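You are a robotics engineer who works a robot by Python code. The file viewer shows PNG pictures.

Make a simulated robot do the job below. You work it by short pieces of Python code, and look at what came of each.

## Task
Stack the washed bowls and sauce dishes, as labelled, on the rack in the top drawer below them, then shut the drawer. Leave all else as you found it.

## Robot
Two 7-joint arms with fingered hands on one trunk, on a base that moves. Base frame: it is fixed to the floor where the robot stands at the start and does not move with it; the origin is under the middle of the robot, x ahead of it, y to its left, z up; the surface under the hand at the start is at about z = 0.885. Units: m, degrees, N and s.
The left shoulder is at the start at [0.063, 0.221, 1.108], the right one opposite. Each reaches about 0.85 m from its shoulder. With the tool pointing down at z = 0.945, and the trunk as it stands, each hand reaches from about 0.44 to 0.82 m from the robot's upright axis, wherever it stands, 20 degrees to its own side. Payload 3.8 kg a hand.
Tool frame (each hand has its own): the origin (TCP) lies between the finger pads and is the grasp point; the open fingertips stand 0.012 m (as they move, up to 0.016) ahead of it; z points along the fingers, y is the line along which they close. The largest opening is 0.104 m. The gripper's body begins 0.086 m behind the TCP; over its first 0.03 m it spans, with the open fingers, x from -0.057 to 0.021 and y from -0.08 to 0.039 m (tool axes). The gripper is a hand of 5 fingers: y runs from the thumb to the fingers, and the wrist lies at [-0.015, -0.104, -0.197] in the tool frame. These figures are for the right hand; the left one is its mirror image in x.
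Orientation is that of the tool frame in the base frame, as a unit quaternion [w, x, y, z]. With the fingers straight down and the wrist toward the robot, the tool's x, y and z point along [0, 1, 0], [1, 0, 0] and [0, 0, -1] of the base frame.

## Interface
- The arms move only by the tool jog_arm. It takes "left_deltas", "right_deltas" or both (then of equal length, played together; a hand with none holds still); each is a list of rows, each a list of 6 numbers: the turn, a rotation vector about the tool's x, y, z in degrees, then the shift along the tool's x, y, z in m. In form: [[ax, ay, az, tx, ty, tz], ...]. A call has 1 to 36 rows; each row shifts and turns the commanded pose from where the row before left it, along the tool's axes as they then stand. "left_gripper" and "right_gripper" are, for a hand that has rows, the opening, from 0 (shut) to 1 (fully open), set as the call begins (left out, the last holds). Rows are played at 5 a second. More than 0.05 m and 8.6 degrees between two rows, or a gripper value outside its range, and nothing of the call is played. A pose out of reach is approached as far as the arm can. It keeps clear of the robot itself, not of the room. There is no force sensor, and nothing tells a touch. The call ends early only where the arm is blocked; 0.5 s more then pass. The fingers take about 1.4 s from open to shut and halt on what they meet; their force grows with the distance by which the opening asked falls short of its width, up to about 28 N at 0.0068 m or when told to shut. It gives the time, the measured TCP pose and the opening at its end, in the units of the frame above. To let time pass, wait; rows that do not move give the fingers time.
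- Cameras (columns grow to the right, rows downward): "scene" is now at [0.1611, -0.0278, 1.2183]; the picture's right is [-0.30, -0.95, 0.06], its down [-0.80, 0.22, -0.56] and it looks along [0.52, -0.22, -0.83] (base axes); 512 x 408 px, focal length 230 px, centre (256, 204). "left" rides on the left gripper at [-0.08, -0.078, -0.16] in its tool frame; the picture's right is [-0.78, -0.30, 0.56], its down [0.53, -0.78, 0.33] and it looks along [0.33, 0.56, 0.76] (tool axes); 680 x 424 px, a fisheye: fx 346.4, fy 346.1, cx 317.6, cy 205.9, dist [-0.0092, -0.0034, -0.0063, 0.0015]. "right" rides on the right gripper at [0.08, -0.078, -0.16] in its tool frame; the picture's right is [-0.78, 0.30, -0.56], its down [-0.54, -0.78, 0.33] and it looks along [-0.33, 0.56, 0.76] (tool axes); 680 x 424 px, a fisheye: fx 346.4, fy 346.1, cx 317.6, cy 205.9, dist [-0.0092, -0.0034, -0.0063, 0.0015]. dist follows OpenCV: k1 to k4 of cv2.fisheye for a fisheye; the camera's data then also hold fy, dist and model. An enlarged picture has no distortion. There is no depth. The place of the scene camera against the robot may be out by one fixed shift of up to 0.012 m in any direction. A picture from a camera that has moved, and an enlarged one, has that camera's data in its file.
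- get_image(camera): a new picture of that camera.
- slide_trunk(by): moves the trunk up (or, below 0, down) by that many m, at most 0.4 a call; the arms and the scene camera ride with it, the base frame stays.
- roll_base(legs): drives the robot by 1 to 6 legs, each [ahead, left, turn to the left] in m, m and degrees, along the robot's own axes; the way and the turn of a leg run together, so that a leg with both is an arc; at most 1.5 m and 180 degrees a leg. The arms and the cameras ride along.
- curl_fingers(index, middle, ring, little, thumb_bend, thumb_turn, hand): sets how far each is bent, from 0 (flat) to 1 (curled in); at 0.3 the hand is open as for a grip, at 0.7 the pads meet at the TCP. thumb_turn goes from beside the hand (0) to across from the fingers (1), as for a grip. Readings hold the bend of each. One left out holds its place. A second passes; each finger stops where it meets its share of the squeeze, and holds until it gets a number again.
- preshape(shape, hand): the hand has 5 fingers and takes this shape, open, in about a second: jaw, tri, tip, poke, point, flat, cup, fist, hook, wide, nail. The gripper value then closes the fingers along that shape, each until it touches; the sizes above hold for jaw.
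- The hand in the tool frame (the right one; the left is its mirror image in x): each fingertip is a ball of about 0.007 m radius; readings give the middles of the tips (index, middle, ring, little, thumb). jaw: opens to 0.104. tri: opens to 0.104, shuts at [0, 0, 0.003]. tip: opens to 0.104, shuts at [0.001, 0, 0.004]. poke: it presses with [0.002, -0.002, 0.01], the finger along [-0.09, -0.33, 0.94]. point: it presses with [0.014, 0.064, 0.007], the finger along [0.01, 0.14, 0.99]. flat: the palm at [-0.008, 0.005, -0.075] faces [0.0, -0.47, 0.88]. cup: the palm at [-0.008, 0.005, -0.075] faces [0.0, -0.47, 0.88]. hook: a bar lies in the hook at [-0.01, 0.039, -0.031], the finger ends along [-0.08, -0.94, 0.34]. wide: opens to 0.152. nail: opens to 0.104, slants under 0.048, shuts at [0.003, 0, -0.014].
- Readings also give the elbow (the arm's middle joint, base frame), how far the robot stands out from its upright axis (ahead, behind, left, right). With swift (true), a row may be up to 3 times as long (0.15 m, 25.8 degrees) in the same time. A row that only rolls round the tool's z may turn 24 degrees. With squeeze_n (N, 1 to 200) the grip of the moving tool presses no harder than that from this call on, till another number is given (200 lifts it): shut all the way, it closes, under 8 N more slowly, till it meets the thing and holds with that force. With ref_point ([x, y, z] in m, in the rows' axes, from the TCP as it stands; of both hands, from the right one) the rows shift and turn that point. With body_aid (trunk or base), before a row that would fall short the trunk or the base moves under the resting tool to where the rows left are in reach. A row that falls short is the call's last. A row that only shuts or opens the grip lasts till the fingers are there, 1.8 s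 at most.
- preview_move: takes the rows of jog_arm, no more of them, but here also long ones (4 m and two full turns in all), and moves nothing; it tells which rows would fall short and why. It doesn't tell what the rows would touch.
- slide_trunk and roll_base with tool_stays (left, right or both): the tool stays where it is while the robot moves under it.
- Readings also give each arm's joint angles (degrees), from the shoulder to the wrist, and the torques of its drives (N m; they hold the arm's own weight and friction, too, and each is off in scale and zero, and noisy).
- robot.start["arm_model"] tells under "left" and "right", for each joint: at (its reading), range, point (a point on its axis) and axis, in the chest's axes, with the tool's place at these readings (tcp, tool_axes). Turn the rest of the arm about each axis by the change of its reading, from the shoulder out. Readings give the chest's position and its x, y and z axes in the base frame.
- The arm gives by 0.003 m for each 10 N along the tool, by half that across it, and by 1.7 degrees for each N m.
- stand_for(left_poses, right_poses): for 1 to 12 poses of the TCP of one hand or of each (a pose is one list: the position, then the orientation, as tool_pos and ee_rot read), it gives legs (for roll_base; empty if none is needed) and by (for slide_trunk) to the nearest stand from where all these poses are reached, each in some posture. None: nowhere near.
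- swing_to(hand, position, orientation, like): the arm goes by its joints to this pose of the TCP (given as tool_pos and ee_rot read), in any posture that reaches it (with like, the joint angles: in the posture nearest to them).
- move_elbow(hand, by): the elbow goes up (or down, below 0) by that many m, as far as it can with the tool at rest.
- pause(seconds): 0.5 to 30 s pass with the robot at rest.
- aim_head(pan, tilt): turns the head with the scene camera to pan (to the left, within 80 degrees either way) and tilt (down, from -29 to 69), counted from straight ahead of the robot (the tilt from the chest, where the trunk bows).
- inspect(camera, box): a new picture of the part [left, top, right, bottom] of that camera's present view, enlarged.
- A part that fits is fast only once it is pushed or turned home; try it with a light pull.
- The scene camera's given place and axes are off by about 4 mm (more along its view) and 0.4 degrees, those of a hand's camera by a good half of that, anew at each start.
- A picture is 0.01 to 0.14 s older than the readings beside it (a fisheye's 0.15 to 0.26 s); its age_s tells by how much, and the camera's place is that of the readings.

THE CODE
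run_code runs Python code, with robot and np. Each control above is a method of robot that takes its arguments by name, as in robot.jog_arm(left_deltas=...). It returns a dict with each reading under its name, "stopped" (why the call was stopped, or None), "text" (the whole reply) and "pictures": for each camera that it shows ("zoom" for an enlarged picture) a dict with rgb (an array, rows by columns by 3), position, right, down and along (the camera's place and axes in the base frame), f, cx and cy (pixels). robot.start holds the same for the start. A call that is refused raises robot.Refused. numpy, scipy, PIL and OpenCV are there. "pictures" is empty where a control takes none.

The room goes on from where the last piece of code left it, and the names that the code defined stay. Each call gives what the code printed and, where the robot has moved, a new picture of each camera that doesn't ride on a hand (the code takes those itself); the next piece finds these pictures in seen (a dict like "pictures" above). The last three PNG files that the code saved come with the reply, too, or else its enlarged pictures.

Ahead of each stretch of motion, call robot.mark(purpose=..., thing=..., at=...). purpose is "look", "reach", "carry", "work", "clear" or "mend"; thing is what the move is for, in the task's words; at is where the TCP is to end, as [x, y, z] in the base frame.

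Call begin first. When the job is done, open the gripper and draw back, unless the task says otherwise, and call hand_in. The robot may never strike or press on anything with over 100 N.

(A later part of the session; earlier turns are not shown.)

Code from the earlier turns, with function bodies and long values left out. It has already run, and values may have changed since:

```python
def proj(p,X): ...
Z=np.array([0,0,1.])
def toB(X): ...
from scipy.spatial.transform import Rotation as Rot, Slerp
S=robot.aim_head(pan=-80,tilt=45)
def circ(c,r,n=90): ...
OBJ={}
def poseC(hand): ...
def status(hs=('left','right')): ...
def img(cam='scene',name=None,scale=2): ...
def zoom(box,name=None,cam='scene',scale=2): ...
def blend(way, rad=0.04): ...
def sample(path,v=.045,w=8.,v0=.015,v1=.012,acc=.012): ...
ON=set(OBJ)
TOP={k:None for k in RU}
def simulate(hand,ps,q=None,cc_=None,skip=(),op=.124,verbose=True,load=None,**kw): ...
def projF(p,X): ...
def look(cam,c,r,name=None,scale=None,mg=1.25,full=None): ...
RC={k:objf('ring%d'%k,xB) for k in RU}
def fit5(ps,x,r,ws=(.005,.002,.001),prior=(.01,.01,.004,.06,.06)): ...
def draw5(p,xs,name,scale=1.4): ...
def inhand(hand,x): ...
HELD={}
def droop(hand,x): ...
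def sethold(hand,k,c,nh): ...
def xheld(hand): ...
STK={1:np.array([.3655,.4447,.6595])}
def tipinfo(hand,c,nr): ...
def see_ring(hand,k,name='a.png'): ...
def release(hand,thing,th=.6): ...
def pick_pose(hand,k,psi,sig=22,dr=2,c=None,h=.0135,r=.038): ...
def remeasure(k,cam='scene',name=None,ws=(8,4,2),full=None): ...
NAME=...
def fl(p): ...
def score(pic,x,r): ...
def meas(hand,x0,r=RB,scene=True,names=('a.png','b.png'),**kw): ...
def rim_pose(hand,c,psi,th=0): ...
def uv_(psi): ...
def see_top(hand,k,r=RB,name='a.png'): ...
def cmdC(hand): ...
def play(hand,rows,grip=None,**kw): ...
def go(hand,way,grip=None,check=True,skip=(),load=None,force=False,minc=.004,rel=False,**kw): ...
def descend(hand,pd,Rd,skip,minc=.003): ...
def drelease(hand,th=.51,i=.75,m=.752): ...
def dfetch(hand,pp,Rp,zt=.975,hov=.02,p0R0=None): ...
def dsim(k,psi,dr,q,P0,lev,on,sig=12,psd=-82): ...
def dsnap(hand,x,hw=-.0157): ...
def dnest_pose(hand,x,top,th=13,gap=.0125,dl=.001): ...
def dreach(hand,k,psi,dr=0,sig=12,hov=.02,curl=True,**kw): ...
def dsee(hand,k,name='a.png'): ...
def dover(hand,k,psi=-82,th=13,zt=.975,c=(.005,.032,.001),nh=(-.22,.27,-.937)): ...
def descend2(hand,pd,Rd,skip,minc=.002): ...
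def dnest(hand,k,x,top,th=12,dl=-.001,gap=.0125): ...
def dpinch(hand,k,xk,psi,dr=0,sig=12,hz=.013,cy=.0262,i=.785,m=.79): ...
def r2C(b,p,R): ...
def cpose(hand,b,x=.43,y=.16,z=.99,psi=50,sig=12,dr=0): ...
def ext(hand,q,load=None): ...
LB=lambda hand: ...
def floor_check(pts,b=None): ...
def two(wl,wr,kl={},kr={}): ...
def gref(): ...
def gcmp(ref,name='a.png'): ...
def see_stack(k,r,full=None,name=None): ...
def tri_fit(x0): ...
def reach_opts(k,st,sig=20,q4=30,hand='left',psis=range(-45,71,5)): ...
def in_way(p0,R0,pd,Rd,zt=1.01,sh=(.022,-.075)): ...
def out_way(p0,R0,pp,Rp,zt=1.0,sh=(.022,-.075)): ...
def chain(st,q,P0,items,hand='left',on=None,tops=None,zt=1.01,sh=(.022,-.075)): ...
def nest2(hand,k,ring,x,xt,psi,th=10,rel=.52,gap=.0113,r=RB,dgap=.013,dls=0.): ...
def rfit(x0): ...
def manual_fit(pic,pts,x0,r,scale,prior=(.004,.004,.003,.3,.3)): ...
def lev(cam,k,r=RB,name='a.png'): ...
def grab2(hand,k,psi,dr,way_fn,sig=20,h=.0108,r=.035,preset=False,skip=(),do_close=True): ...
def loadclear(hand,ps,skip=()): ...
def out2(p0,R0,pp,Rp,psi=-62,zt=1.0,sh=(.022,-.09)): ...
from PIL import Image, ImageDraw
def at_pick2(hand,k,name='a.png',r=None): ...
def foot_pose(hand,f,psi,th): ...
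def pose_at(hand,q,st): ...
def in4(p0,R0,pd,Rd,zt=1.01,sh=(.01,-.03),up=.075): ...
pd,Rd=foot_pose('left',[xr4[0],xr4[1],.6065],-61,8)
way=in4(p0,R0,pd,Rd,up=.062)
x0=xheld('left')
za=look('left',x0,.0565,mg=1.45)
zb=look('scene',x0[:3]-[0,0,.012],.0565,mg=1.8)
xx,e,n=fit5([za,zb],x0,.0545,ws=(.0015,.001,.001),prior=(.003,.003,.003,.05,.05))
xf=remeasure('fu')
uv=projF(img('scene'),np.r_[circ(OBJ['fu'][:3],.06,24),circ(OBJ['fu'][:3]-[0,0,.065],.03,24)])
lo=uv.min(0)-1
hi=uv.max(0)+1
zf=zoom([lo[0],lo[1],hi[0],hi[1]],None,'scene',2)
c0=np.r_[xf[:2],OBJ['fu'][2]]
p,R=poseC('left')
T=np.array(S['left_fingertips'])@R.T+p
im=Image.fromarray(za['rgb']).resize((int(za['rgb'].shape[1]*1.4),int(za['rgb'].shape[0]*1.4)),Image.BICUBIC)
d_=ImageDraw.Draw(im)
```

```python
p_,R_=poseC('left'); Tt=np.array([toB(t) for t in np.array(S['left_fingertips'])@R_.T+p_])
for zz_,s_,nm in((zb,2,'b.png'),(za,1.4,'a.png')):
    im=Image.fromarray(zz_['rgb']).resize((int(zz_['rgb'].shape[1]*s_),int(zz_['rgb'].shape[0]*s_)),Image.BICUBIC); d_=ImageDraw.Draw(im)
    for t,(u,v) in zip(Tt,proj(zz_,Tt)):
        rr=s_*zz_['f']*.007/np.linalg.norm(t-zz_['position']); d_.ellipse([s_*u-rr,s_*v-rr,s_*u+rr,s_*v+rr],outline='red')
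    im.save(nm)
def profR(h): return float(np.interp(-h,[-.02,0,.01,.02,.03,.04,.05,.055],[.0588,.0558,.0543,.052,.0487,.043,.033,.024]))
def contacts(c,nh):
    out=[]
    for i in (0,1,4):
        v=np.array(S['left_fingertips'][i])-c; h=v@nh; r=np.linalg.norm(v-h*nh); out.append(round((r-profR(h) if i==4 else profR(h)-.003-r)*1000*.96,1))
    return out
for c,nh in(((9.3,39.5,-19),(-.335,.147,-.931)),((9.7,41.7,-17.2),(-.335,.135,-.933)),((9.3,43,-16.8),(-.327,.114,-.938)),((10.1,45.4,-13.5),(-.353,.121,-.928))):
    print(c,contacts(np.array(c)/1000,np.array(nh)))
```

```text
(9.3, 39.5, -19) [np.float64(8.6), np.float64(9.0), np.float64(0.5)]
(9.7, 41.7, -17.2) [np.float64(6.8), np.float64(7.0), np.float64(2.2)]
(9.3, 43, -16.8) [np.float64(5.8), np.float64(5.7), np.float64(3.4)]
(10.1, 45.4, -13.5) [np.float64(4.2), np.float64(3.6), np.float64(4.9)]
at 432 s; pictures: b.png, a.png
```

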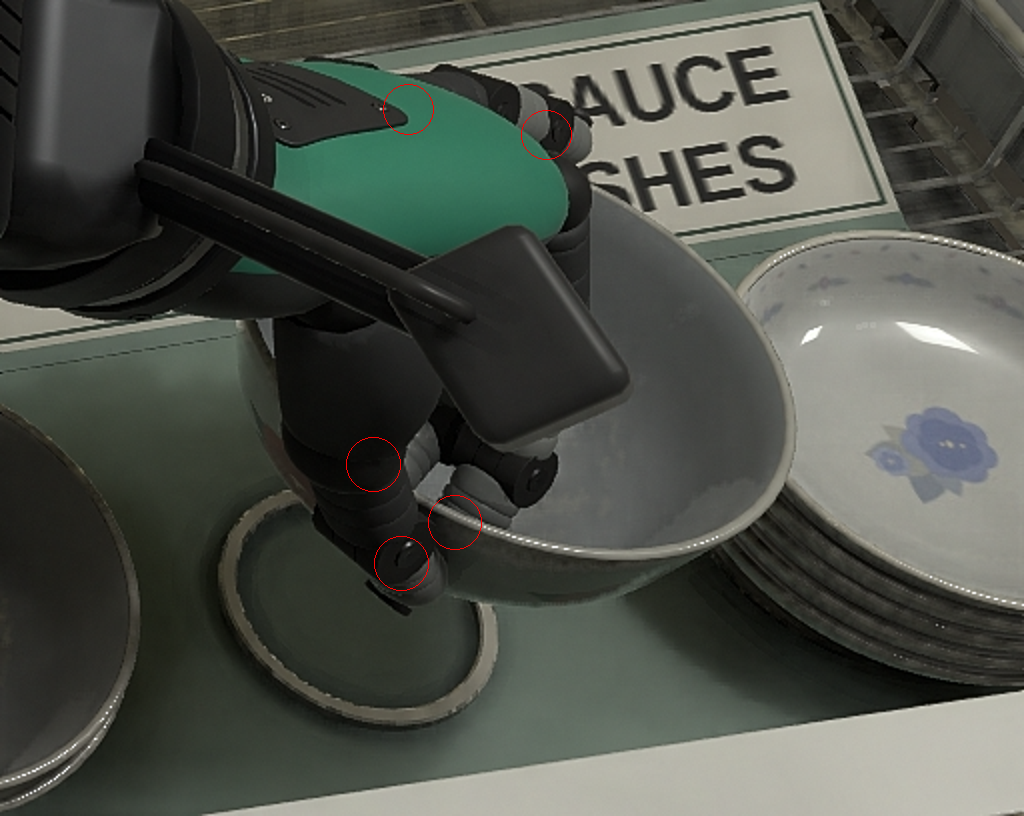

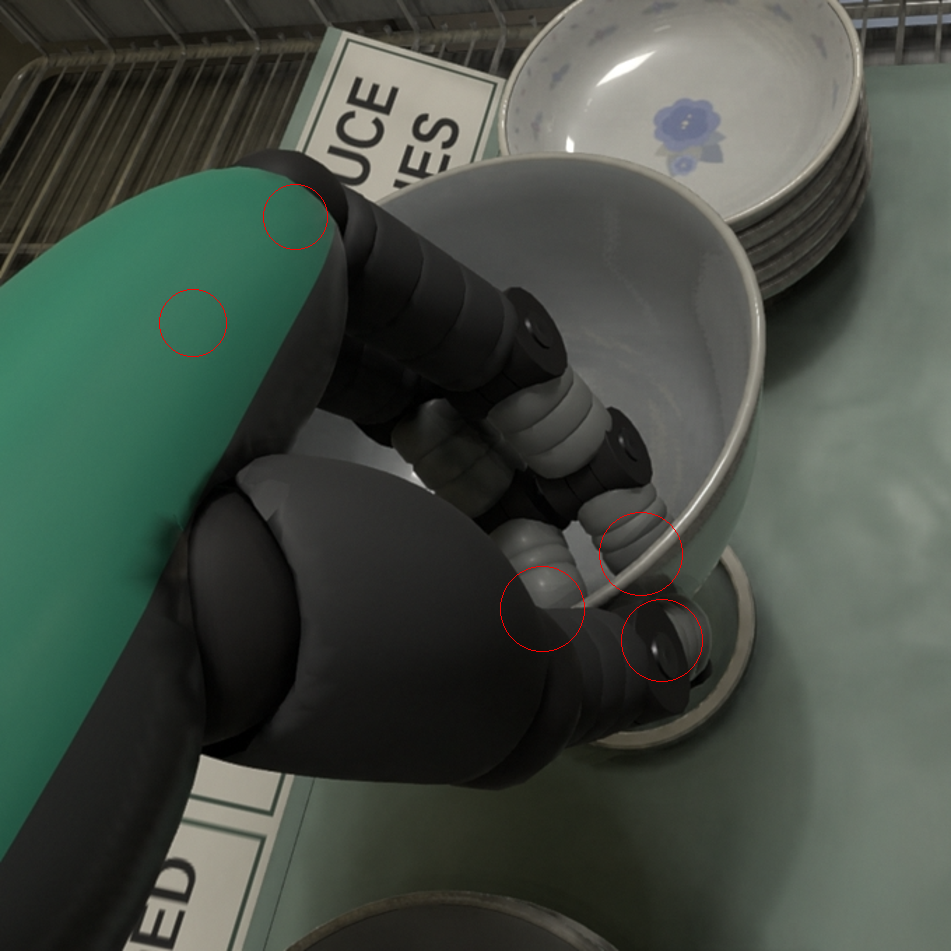

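```python
sethold('left','Red',(.0095,.0436,-.016),(-.338,.12,-.933)); HELD['left']['h']=.061
p0,R0=poseC('left'); pd=p0+[0,.0062,-.059]
ok=descend('left',pd,R0,('tray',),minc=.003)
x0=xheld('left'); za=look('left',x0,.0565,mg=1.45); zb=look('scene',x0[:3]-[0,0,.012],.0565,mg=1.8)
for ims,nm in(([za],'hand'),([zb],'scene'),([za,zb],'both')):
    xx,e,n=fit5(ims,x0,.0545,ws=(.003,.0015,.001),prior=(.004,.004,.003,.05,.05))
    c,nh=inhand('left',xx); foot=xx[:3]-Rot.from_rotvec([xx[3],xx[4],0]).apply(Z)*.061
    print(nm,droop('left',xx),xx[:3],(c*1000).round(1),nh.round(3),'foot',foot.round(4),'e %.2f'%e,n,'sc',round(score(za,xx,.0545)),round(score(zb,xx,.0545)))
    if nm=='hand': draw5(za,[(xx,.0545)],'a.png')
    if nm=='scene': draw5(zb,[(xx,.0545)],'b.png',2)
```

```text
rows 5 clear 12 s3 sph 26 row 4 | load 9000 None None| err 0.1 | lim j4 29 | dq 2 | q [ 43.  55. -70. 107.  27. -34.  66.] elb [0.41 0.52 0.95]
asked [0.3336 0.0868 0.6545] is [0.3349 0.0854 0.6553] [8.02, 4.05, 6.82, 3.02, -0.47, 1.16, -0.04] [0.73, 0.77, 0.0, 0.01, 0.72, 1.0]
hand droop 7.2 side -0.1 [0.3679 0.0572 0.6694] [  9.6  40.8 -18.1] [-0.338  0.133 -0.932] foot [0.3643 0.0639 0.6089] e 0.04 [46] sc 43 1
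scene droop 6.2 side -0.6 [0.3686 0.0537 0.6648] [ 10.2  44.1 -13.4] [-0.346  0.116 -0.931] foot [0.3659 0.0598 0.6041] e 0.11 [53] sc 19 43
both droop 5.9 side -0.4 [0.3694 0.053  0.6631] [ 11.   45.1 -11.9] [-0.344  0.11  -0.933] foot [0.3667 0.0586 0.6025] e 0.13 [47, 53] sc 31 39
at 434 s; pictures: scene, a.png, b.png
```

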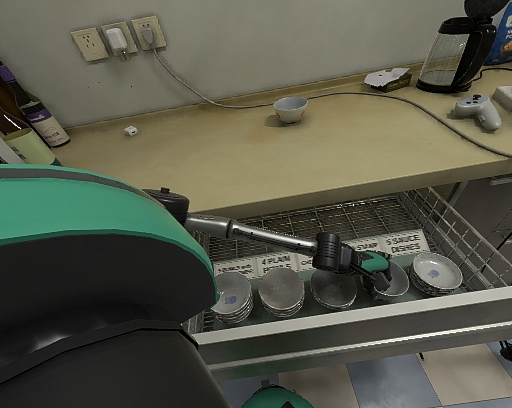

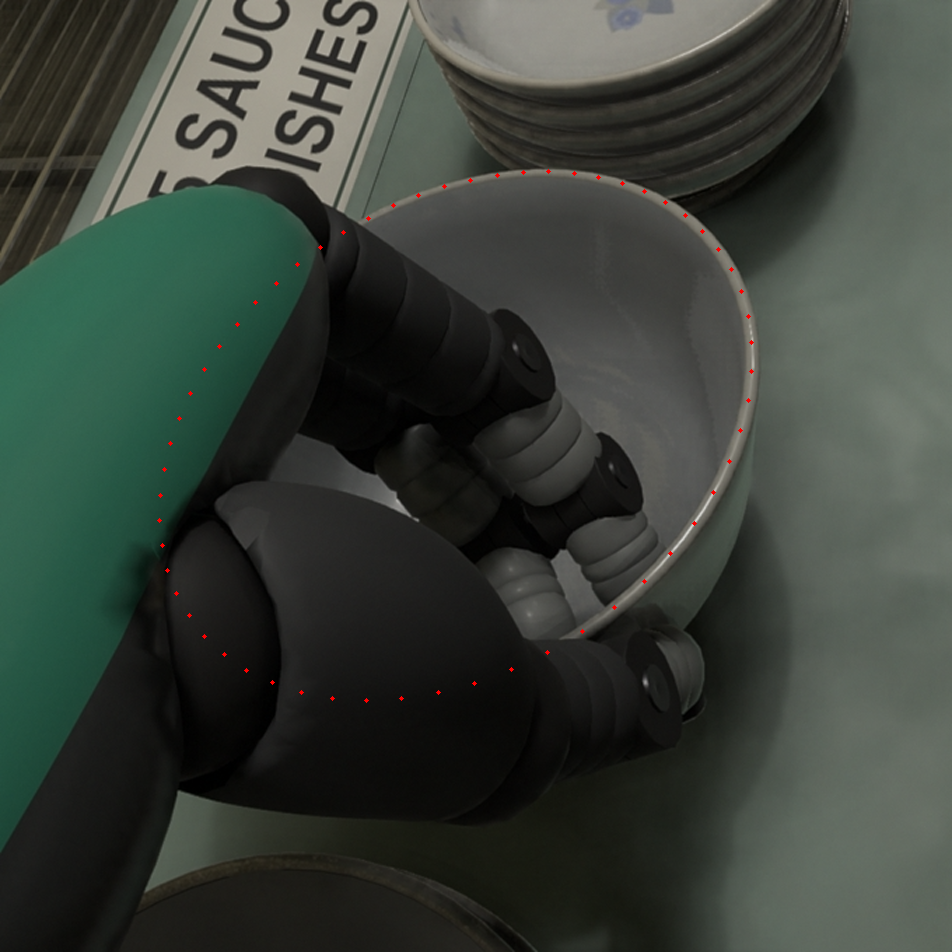

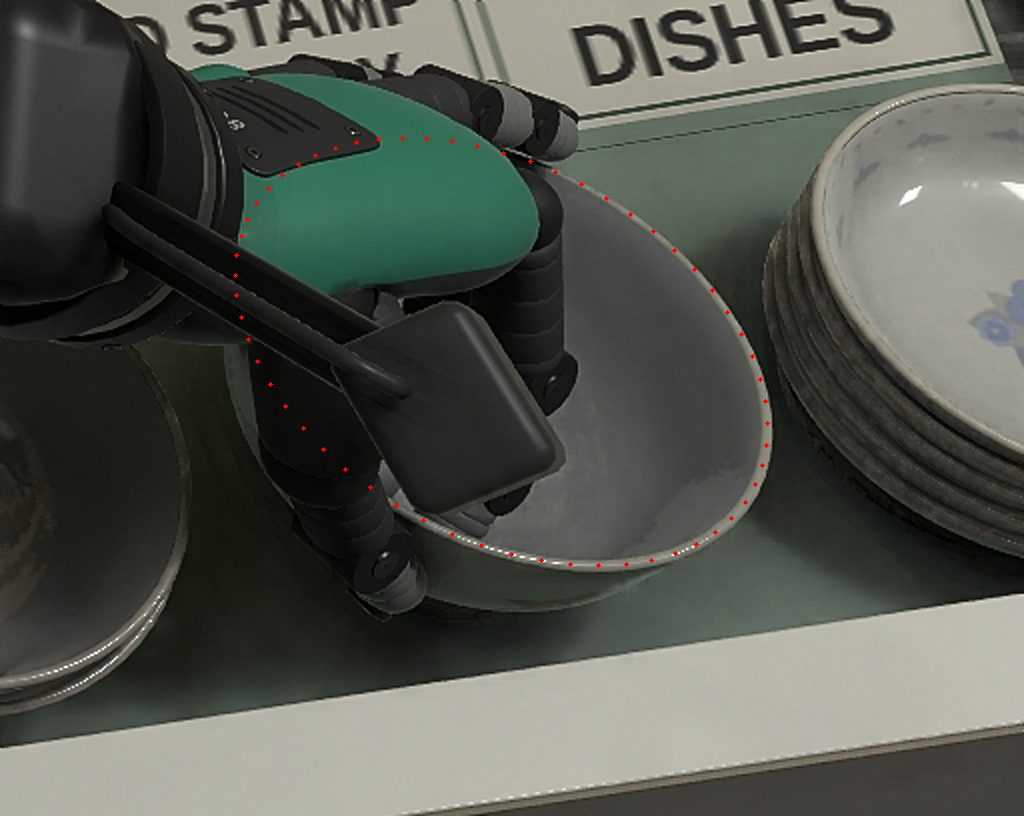

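```python
p0,R0=poseC('left')
play('left',[[0,0,0,*(R0.T@np.array([-.001,0,-.002]))]])
release('left',NAME['Red'],th=.52)
x0=np.array([.3634,.0601,.665,0,0])
za=look('left',x0,.0565,mg=1.45); zb=look('scene',x0[:3]-[0,0,.012],.0565,mg=1.8)
for ims,nm in(([za],'hand'),([zb],'scene'),([za,zb],'both')):
    xx,e,n=fit5(ims,x0,.0545,ws=(.005,.003,.0015,.001),prior=(.005,.005,.003,.05,.05))
    foot=xx[:3]-Rot.from_rotvec([xx[3],xx[4],0]).apply(Z)*.061
    print(nm,droop('left',xx),xx[:3],'foot',foot.round(4),'e %.2f'%e,n,'sc',round(score(za,xx,.0545)),round(score(zb,xx,.0545)))
    if nm=='hand': draw5(za,[(xx,.0545)],'a.png'); tipinfo('left',*inhand('left',xx))
    if nm=='scene': draw5(zb,[(xx,.0545)],'b.png',2)
```

```text
436.0 [0.73, 0.74, 0.01, 0.0, 0.47, 1.0] [[-6.0, 0.0, -0.0], [10.0, -1.0, -4.0], [0.0, -33.0, 4.0]] [0.3332 0.0849 0.652 ]
hand droop -0.1 side 0.1 [0.3607 0.0611 0.6668] foot [0.3606 0.0609 0.6058] e 0.05 [48] sc 46 15
i h -12.3 r 38.5 | m h -14.7 r 35.6 | r h -2.4 r 67.5 | l h 2.8 r 65.1 | t h -18.7 r 68.7 | 
scene droop -0.7 side 0.1 [0.3608 0.0599 0.6646] foot [0.3611 0.0592 0.6036] e 0.11 [58] sc 26 45
both droop -1.0 side 0.2 [0.3612 0.0595 0.6639] foot [0.3615 0.0585 0.6029] e 0.13 [49, 58] sc 34 42
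at 436 s; pictures: scene, a.png, b.png
```

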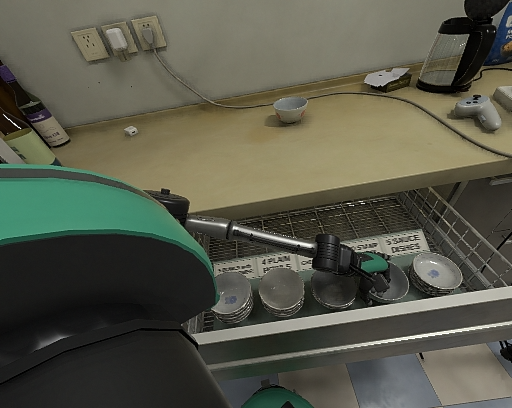

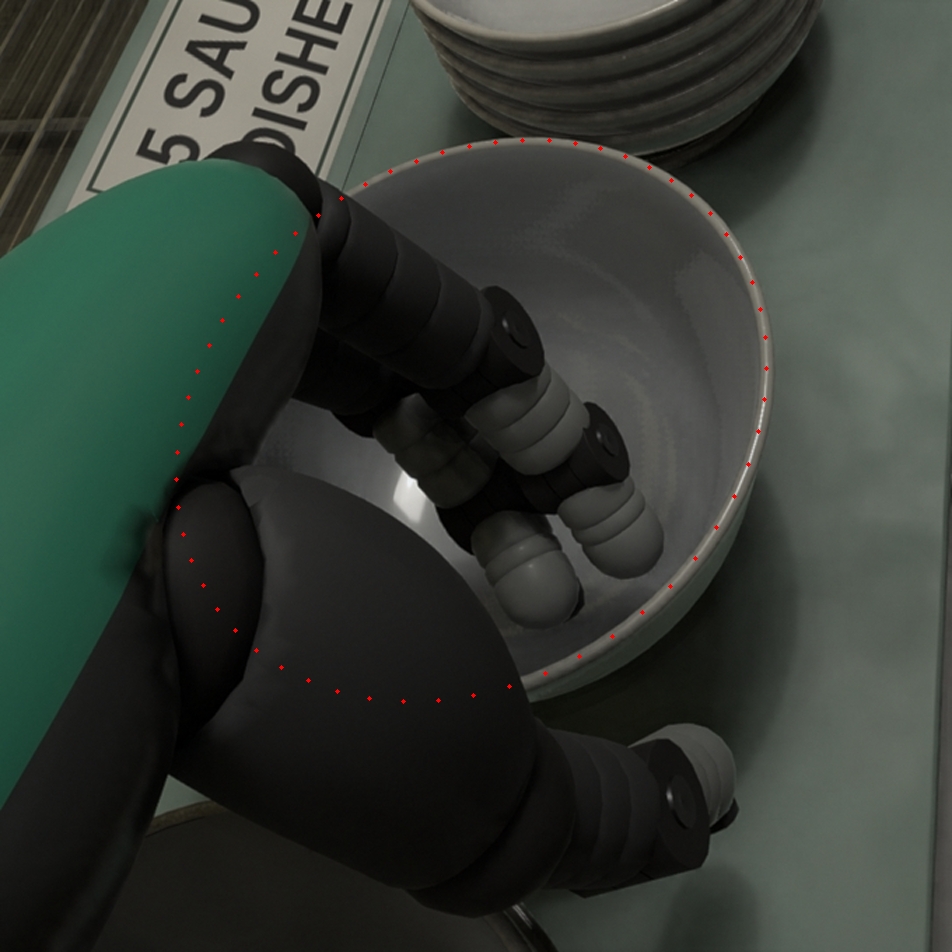

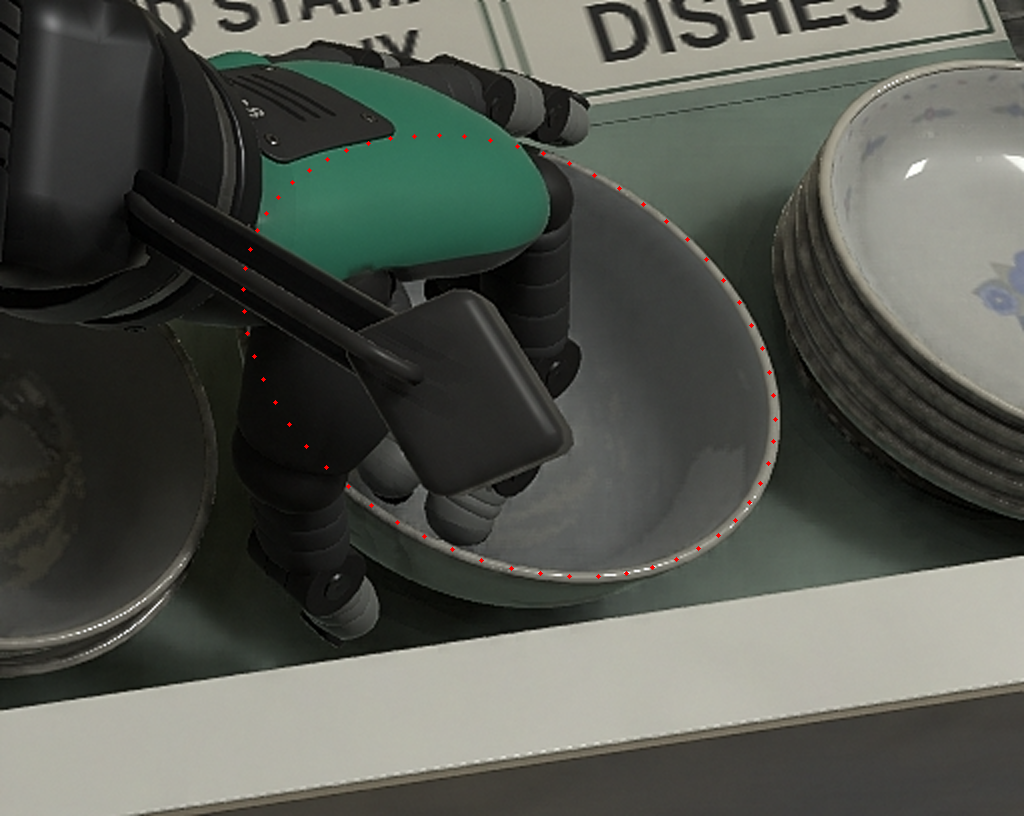

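```python
STK[4]=np.array([.3608,.0605,.6655]); TOP[4]=.666; HELD.pop('left',None)
OBJ['fu'][:2]=[.8572,.1837]
p0,R0=cmdC('left'); print(p0,poseC('left')[0])
def out4(p0,R0,pp,Rp): return out_way(p0,R0,pp,Rp,zt=1.0,sh=(.01,-.03))
for psi in(-25,-15,-5,5):
    pp,Rp=pick_pose('left','fu',psi,20,8,h=.0105,r=.0385)
    ps=sample(blend([(p0,R0)]+out4(p0,R0,pp,Rp)),v1=.004,v0=.01); print(psi,end='')
    simulate('left',ps,skip=('fu','tray','s4'))
    simulate('left',ps[3:],q=simulate('left',ps[:4],verbose=False)[0],skip=('fu','tray','s4'))
```

```text
[0.3332 0.0856 0.6528] [0.3332 0.0849 0.652 ]
-25  rows 24 clear 14 s3 sph 27 row 0 | load 9000 None None| err 0.1 | lim j4 18 | dq 13 | q [ 78.  57. -44.  44.  75. -52.  10.] elb [0.46 0.48 1.06]
  rows 21 clear 28 counter sph 28 row 20 | load 9000 None None| err 0.1 | lim j4 18 | dq 13 | q [ 78.  57. -44.  44.  75. -52.  10.] elb [0.46 0.48 1.06]
-15  rows 24 clear 14 s3 sph 27 row 0 | load 9000 None None| err 0.1 | lim j4 18 | dq 11 | q [ 76.  59. -47.  53.  63. -50.  32.] elb [0.46 0.49 1.05]
  rows 21 clear 28 counter sph 28 row 20 | load 9000 None None| err 0.1 | lim j4 18 | dq 11 | q [ 76.  59. -47.  53.  63. -50.  32.] elb [0.46 0.49 1.05]
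-5  rows 24 clear 14 s3 sph 27 row 0 | load 9000 None None| err 0.1 | lim j4 17 | dq 10 | q [ 76.  58. -49.  57.  51. -53.  51.] elb [0.46 0.49 1.05]
  rows 21 clear 28 counter sph 28 row 20 | load 9000 None None| err 0.1 | lim j4 17 | dq 10 | q [ 76.  58. -49.  57.  51. -53.  51.] elb [0.46 0.49 1.05]
5  rows 24 clear 14 s3 sph 27 row 0 | load 9000 None None| err 0.1 | lim j4 17 | dq 10 | q [ 77.  56. -51.  58.  41. -59.  65.] elb [0.46 0.47 1.05]
  rows 21 clear 28 counter sph 28 row 20 | load 9000 None None| err 0.1 | lim j4 17 | dq 10 | q [ 77.  56. -51.  58.  41. -59.  65.] elb [0.46 0.47 1.05]
at 436 s; pictures: none, as the robot has not moved
```

```python
xk,ok=grab2('left','fu',-15,8,lambda pp,Rp: out4(p0,R0,pp,Rp),sig=20,h=.0105,r=.0385,preset=False,skip=('s4',))
print(ok)
if ok: xk2=at_pick2('left','fu','b.png',r=.0545)
xs4=lev('scene',4,r=.0545,name='c.png')
```

```text
rows 24 clear 14 s3 sph 27 row 0 | load 9000 None None| err 0.1 | lim j4 18 | dq 11 | q [ 76.  59. -47.  53.  63. -50.  32.] elb [0.46 0.49 1.05]
   track left [ 1.5 -2.9 -0.7] [ 0.25 -0.11  0.13]
t 441.3 base [ -0.0496   0.3904 -52.9589] chest [-0.0326  0.3709  1.1145] stopped None
left [0.8246 0.1833 0.9276] y [ 0.96 -0.25  0.13] z [ 0.03 -0.36 -0.93] open 0.017 q [76.1, 57.8, -46.0, 51.7, 62.4, -50.9, 31.3] elb [0.453 0.482 1.055]
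[0.73, 0.74, 0.0, 0.0, 0.47, 1.0]
fu seen [0.8555 0.1841 0.9462] d [-1.7  0.4  0.4] e 0.06 [58] in hand [  3.3  31.8 -16.7]
i h -16.0 r 33.1 | m h -19.0 r 31.1 | r h 4.7 r 70.7 | l h 7.8 r 69.2 | t h -25.5 r 61.7 | 
off [ 1.7 -3.7 -2.3] by map [ 1.9 -2.  -1.7] tilt [-0.3 -0.3]
442.5 [0.73, 0.77, 0.0, 0.0, 0.71, 1.0] [[-4.3, 0.6, -2.1], [10.0, -2.5, -11.7], [-1.4, -11.7, 4.0]]
True
droop -1.6 side 0.4 rim [0.8691 0.1912 0.9419] tilt [-0.8 -1.5] in hand [ 14.9  42.6 -15.1] [-0.333  0.102 -0.937] e 0.04 [46]
i h -10.1 r 46.9 | m h -6.2 r 45.1 | r h 7.5 r 56.3 | l h 11.1 r 54.1 | t h -18.1 r 57.1 | 
scene 4 [0.3589 0.0623 0.6694] tilt [-0.1 -0.1] score 77 e 0.06 [87]
at 442 s; pictures: scene, a.png, b.png, c.png
```

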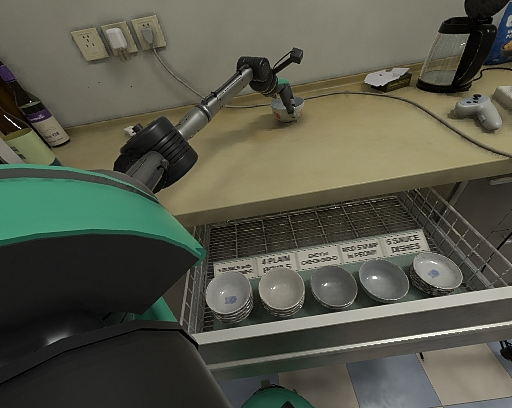

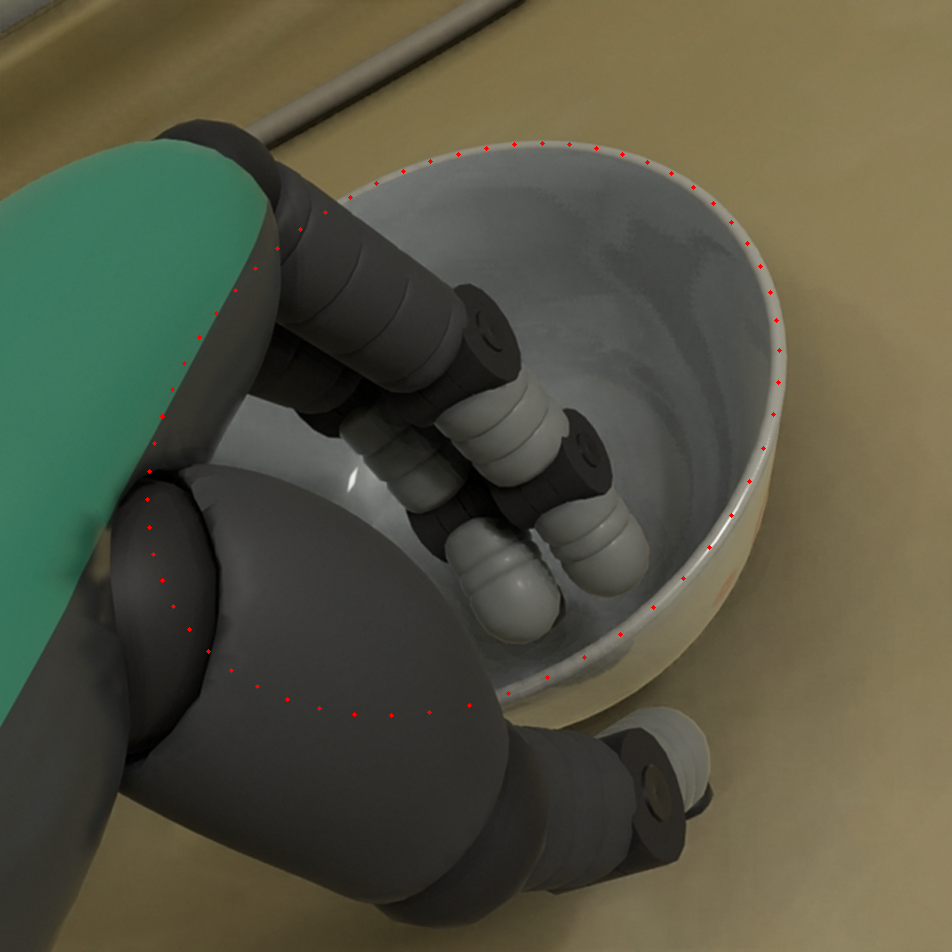

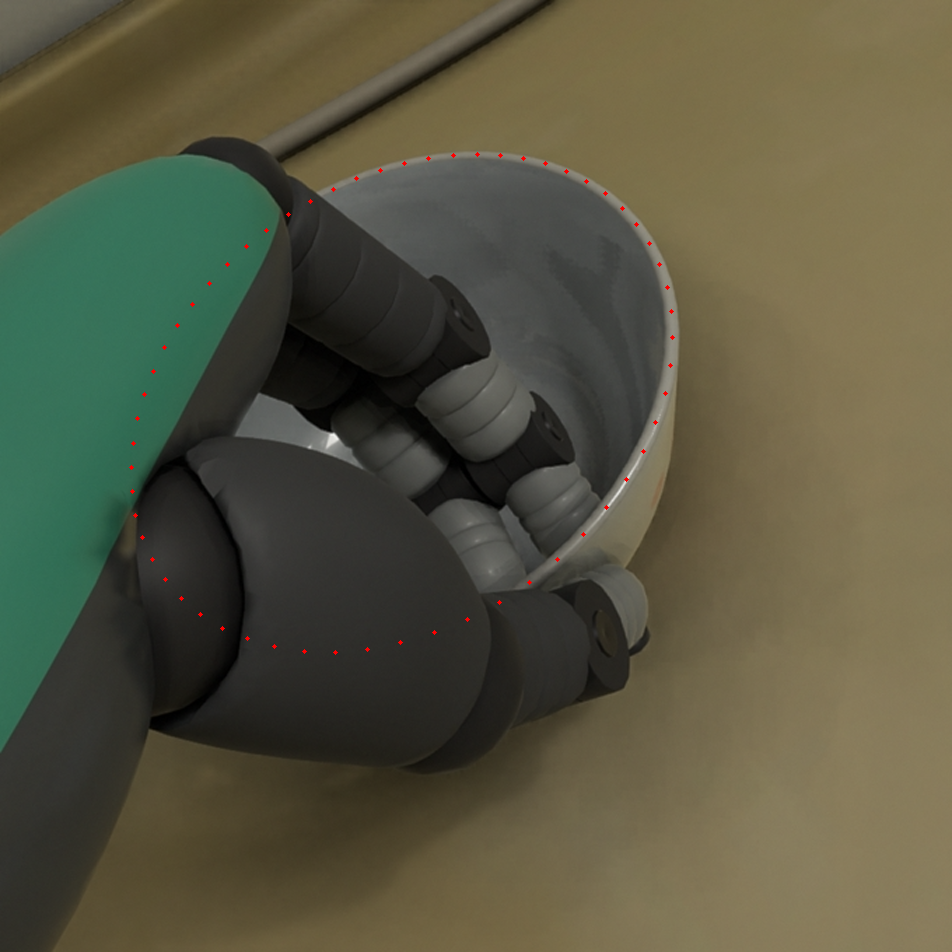

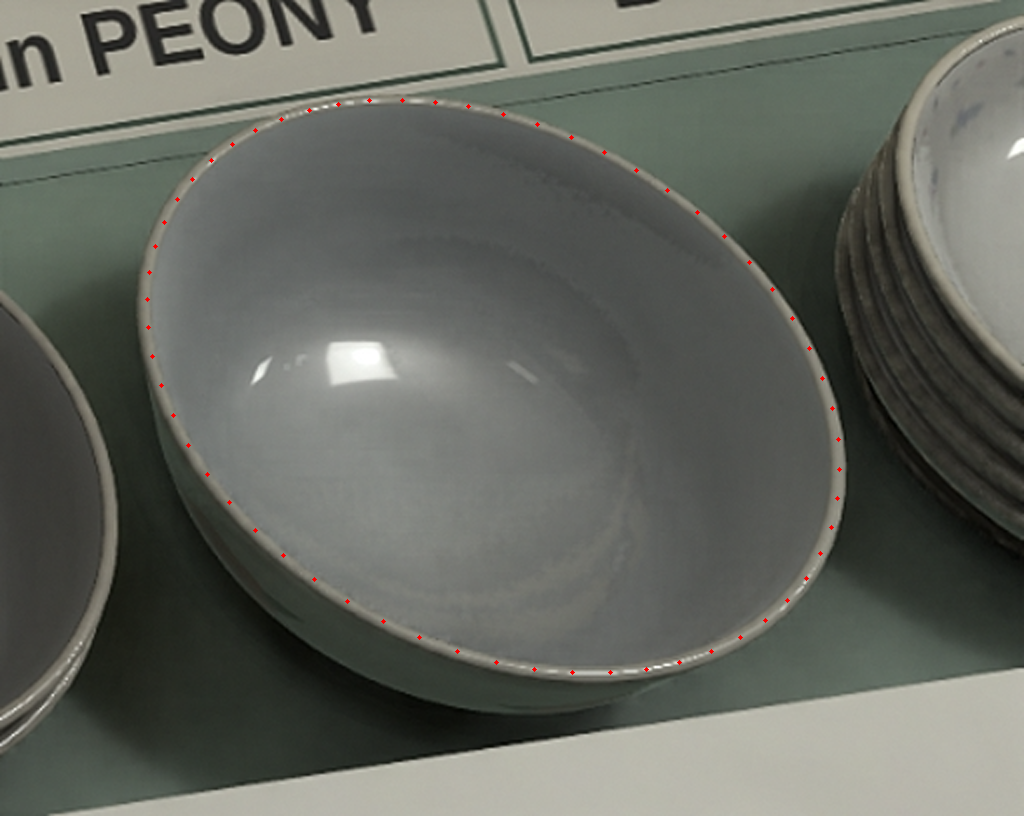

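```python
ON.discard('fu'); sethold('left','fu',(.014,.042,-.0165),(-.333,.12,-.935)); HELD['left']['h']=.061
p0,R0=cmdC('left'); pd,Rd=rim_pose('left',np.r_[STK[4][:2]+uv_(-61)[:2]*.001+[0,.002],.666+.028],-61,6)
way=[(np.r_[p0[:2],1.01],R0,.045)]+in4(p0,R0,pd,Rd,up=.058)
ps=sample(blend([(p0,R0)]+way),v=.04); lc=loadclear('left',ps,('fu',)); print(lc)
simulate('left',sample(blend([(p0,R0)]+way+[(pd,Rd)]),v=.04),skip=('fu','s4'))
if min(c[0] for c in lc[2:])>12:
    robot.mark(purpose='carry',thing=NAME['fu'],at=fl(pd))
    go('left',way,skip=('fu',),v=.04)
    status(['left']); print(S['left_bend'])
    x0=xheld('left'); za=look('left',x0,.0565,mg=1.45); zb=look('scene',x0[:3]-[0,0,.012],.0565,mg=1.8); XX={}
    for ims,nm in(([za],'hand'),([zb],'scene'),([za,zb],'both')):
        xx,e,n=fit5(ims,x0,.0545,ws=(.004,.002,.001),prior=(.004,.004,.003,.05,.05)); XX[nm]=xx
        c,nh=inhand('left',xx)
        print(nm,droop('left',xx),xx[:3],(c*1000).round(1),nh.round(3),'e %.2f'%e,n,'sc',round(score(za,xx,.0545)),round(score(zb,xx,.0545)),contacts(c,nh))
        if nm=='hand': draw5(za,[(xx,.0545)],'a.png')
        if nm=='scene': draw5(zb,[(xx,.0545)],'b.png',2)
    xt=see_top('left',4,r=.0545,name='c.png'); xts=see_top('scene',4,r=.0545,name=None)
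```

```text
[(3, 'counter'), (16, 'counter'), (41, 'counter'), (73, 'counter'), (85, 'counter'), (85, 'counter'), (84, 'counter'), (84, 'counter'), (83, 'counter'), (83, 'counter'), (82, 'counter'), (82, 'counter'), (82, 'counter'), (81, 'counter'), (82, 'counter'), (88, 'counter'), (85, 'counter'), (72, 'counter'), (58, 'counter'), (54, 'counter'), (56, 'counter'), (67, 'counter'), (54, 's4'), (36, 's4'), (26, 's4')]
  rows 25 clear 23 s3 sph 27 row 24 | load 9000 None None| err 0.2 | lim j4 16 | dq 11 | q [ 42.  57. -67. 113.  27. -39.  67.] elb [0.41 0.53 0.96]
  rows 24 clear 35 counter sph 28 row 0 | load 9000 None None| err 0.2 | lim j4 16 | dq 10 | q [ 47.  61. -65. 121.  34. -45.  66.] elb [0.43 0.53 0.98]
   track left [-0.1 -1.8  0. ] [ 0.24 -0.11  0.06]
t 448.4 base [ -0.0496   0.3904 -52.9589] chest [-0.0341  0.3713  1.1145] stopped None
left [0.3246 0.0873 0.7405] y [ 0.49 -0.87  0.01] z [-0.28 -0.17 -0.94] open 0.0 q [49.0, 61.2, -67.3, 120.7, 33.9, -45.2, 66.7] elb [0.425 0.532 0.984]
[0.73, 0.77, 0.0, 0.0, 0.71, 1.0]
hand droop 4.7 side 1.8 [0.3635 0.059  0.7481] [ 16.8  43.8 -13.4] [-0.301  0.095 -0.949] e 0.09 [41] sc 27 4 [np.float64(2.8), np.float64(5.4), np.float64(5.6)]
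scene droop 6.5 side -2.2 [0.3611 0.0606 0.7531] [ 13.9  41.3 -17.7] [-0.365  0.126 -0.922] e 0.11 [48] sc 11 31 [np.float64(5.0), np.float64(7.8), np.float64(3.6)]
both droop 6.0 side -2.1 [0.3617 0.0598 0.7521] [ 14.3  42.2 -16.8] [-0.364  0.118 -0.924] e 0.15 [26, 48] sc 15 28 [np.float64(4.3), np.float64(6.8), np.float64(4.3)]
top of 4 [0.3633 0.0588 0.6635] was [0.3608 0.0605 0.6655] e 0.15 [36]
top of 4 [0.3602 0.0607 0.6655] was [0.3608 0.0605 0.6655] e 0.11 [32]
at 448 s; pictures: scene, a.png, b.png, c.png
```

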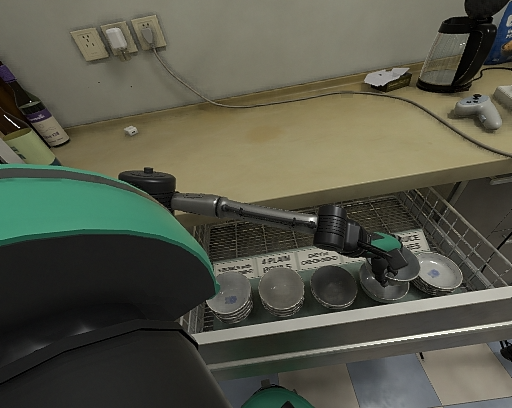

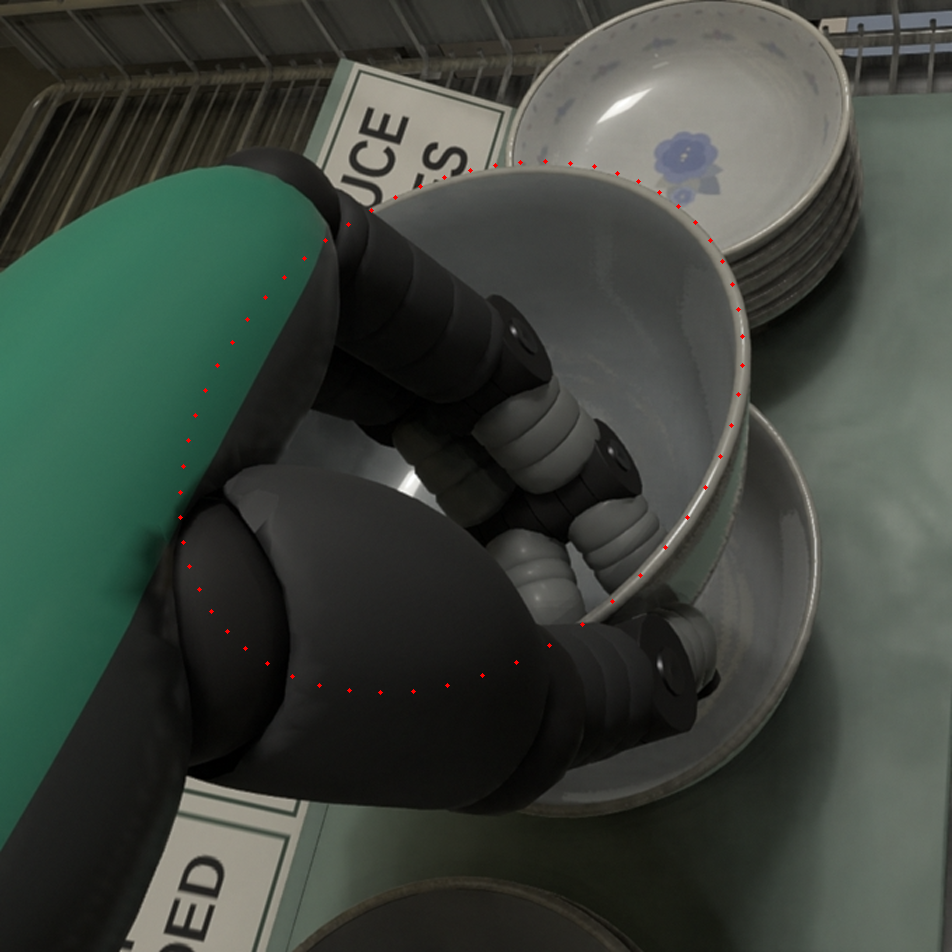

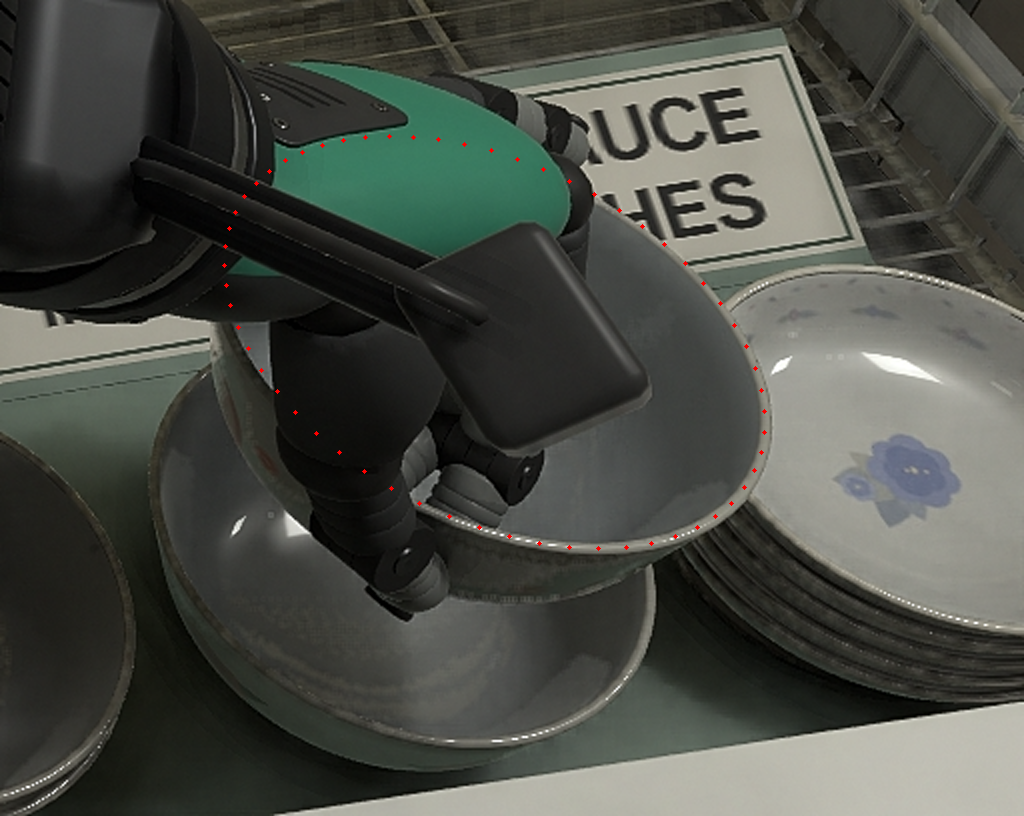

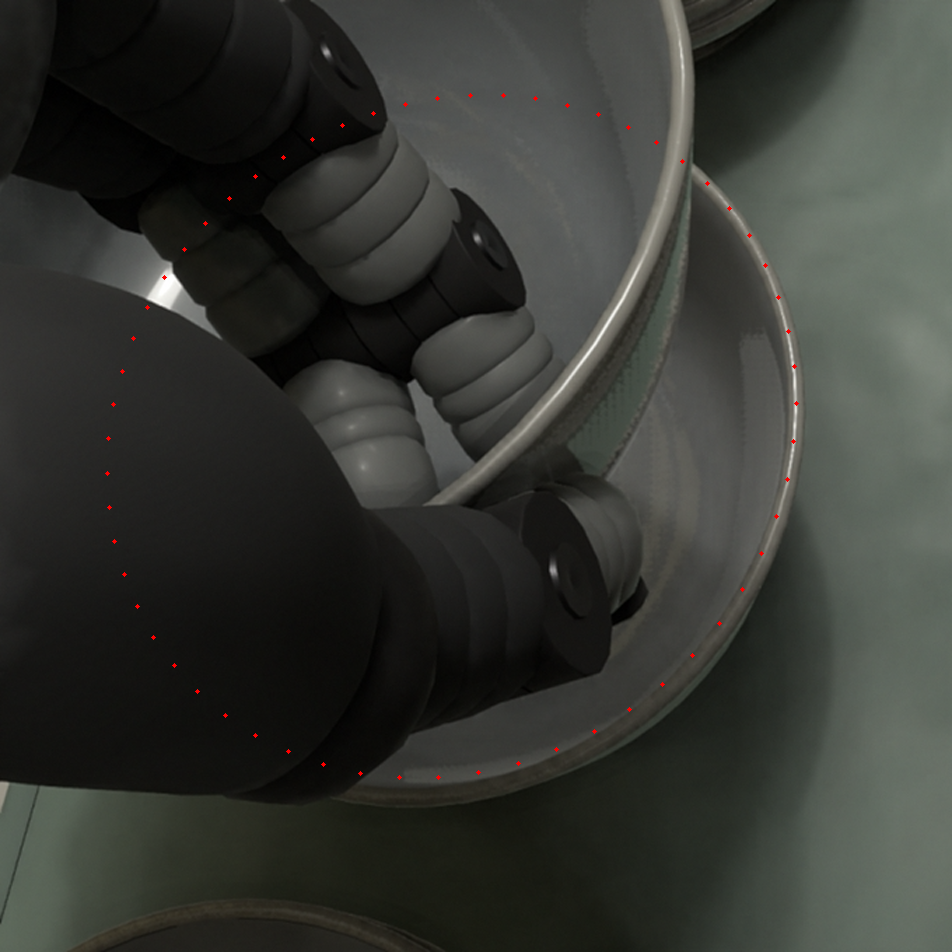

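```python
p0,R0=poseC('left'); tz=(p0+R0@np.array(S['left_fingertips'][4]))[2]
pd=p0+[-.0012,-.0006,.666+.0115-tz]; print(pd-p0)
ok=descend('left',pd,R0,('tray','s4'),minc=.003)
e_=poseC('left')[0]-pd; print(e_*1000)
if ok and np.linalg.norm(e_[:2])<.004 and abs(e_[2])<.0025:
    release('left',NAME['fu'],th=.52)
x0=np.array([.3608,.0605,.686,0,0])
za=look('left',x0,.0565,mg=1.45); zb=look('scene',x0[:3]-[0,0,.012],.0565,mg=1.8)
for ims,nm in(([za],'hand'),([zb],'scene'),([za,zb],'both')):
    xx,e,n=fit5(ims,x0,.0545,ws=(.006,.003,.0015,.001),prior=(.005,.005,.005,.08,.08))
    print(nm,droop('left',xx),xx[:3],'e %.2f'%e,n,'sc',round(score(za,xx,.0545)),round(score(zb,xx,.0545)))
    if nm=='hand': draw5(za,[(xx,.0545)],'a.png'); tipinfo('left',*inhand('left',xx))
    if nm=='scene': draw5(zb,[(xx,.0545)],'b.png',2)
```

```text
[-0.0012 -0.0006 -0.0595]
  rows 5 clear 25 s3 sph 27 row 4 | load 9000 None None| err 0.1 | lim j4 23 | dq 2 | q [ 44.  57. -69. 112.  27. -39.  68.] elb [0.41 0.52 0.96]
asked [0.3234 0.0867 0.681 ] is [0.3246 0.0854 0.6812] [8.19, 4.37, 6.96, 3.06, -0.55, 1.16, -0.03] [0.73, 0.77, 0.0, 0.0, 0.71, 1.0]
[ 1.256  -1.3408  0.2416]
451.0 [0.71, 0.74, 0.0, 0.0, 0.46, 1.0] [[-6.0, 8.0, 2.0], [10.0, 2.0, -5.0], [0.0, -39.0, 3.0]] [0.3233 0.0868 0.6811]
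hand droop 12.9 side 5.7 [0.3599 0.061  0.6859] e 0.05 [44] sc 42 6
i h -14.6 r 38.9 | m h -12.9 r 37.9 | r h 22.4 r 54.8 | l h 25.6 r 51.1 | t h -27.6 r 77.3 | 
scene droop 5.7 side 2.3 [0.3605 0.0575 0.6914] e 0.20 [28] sc 9 16
both droop 10.4 side -4.8 [0.3623 0.0564 0.6903] e 0.25 [23, 28] sc 13 12
at 451 s; pictures: scene, a.png, b.png
```

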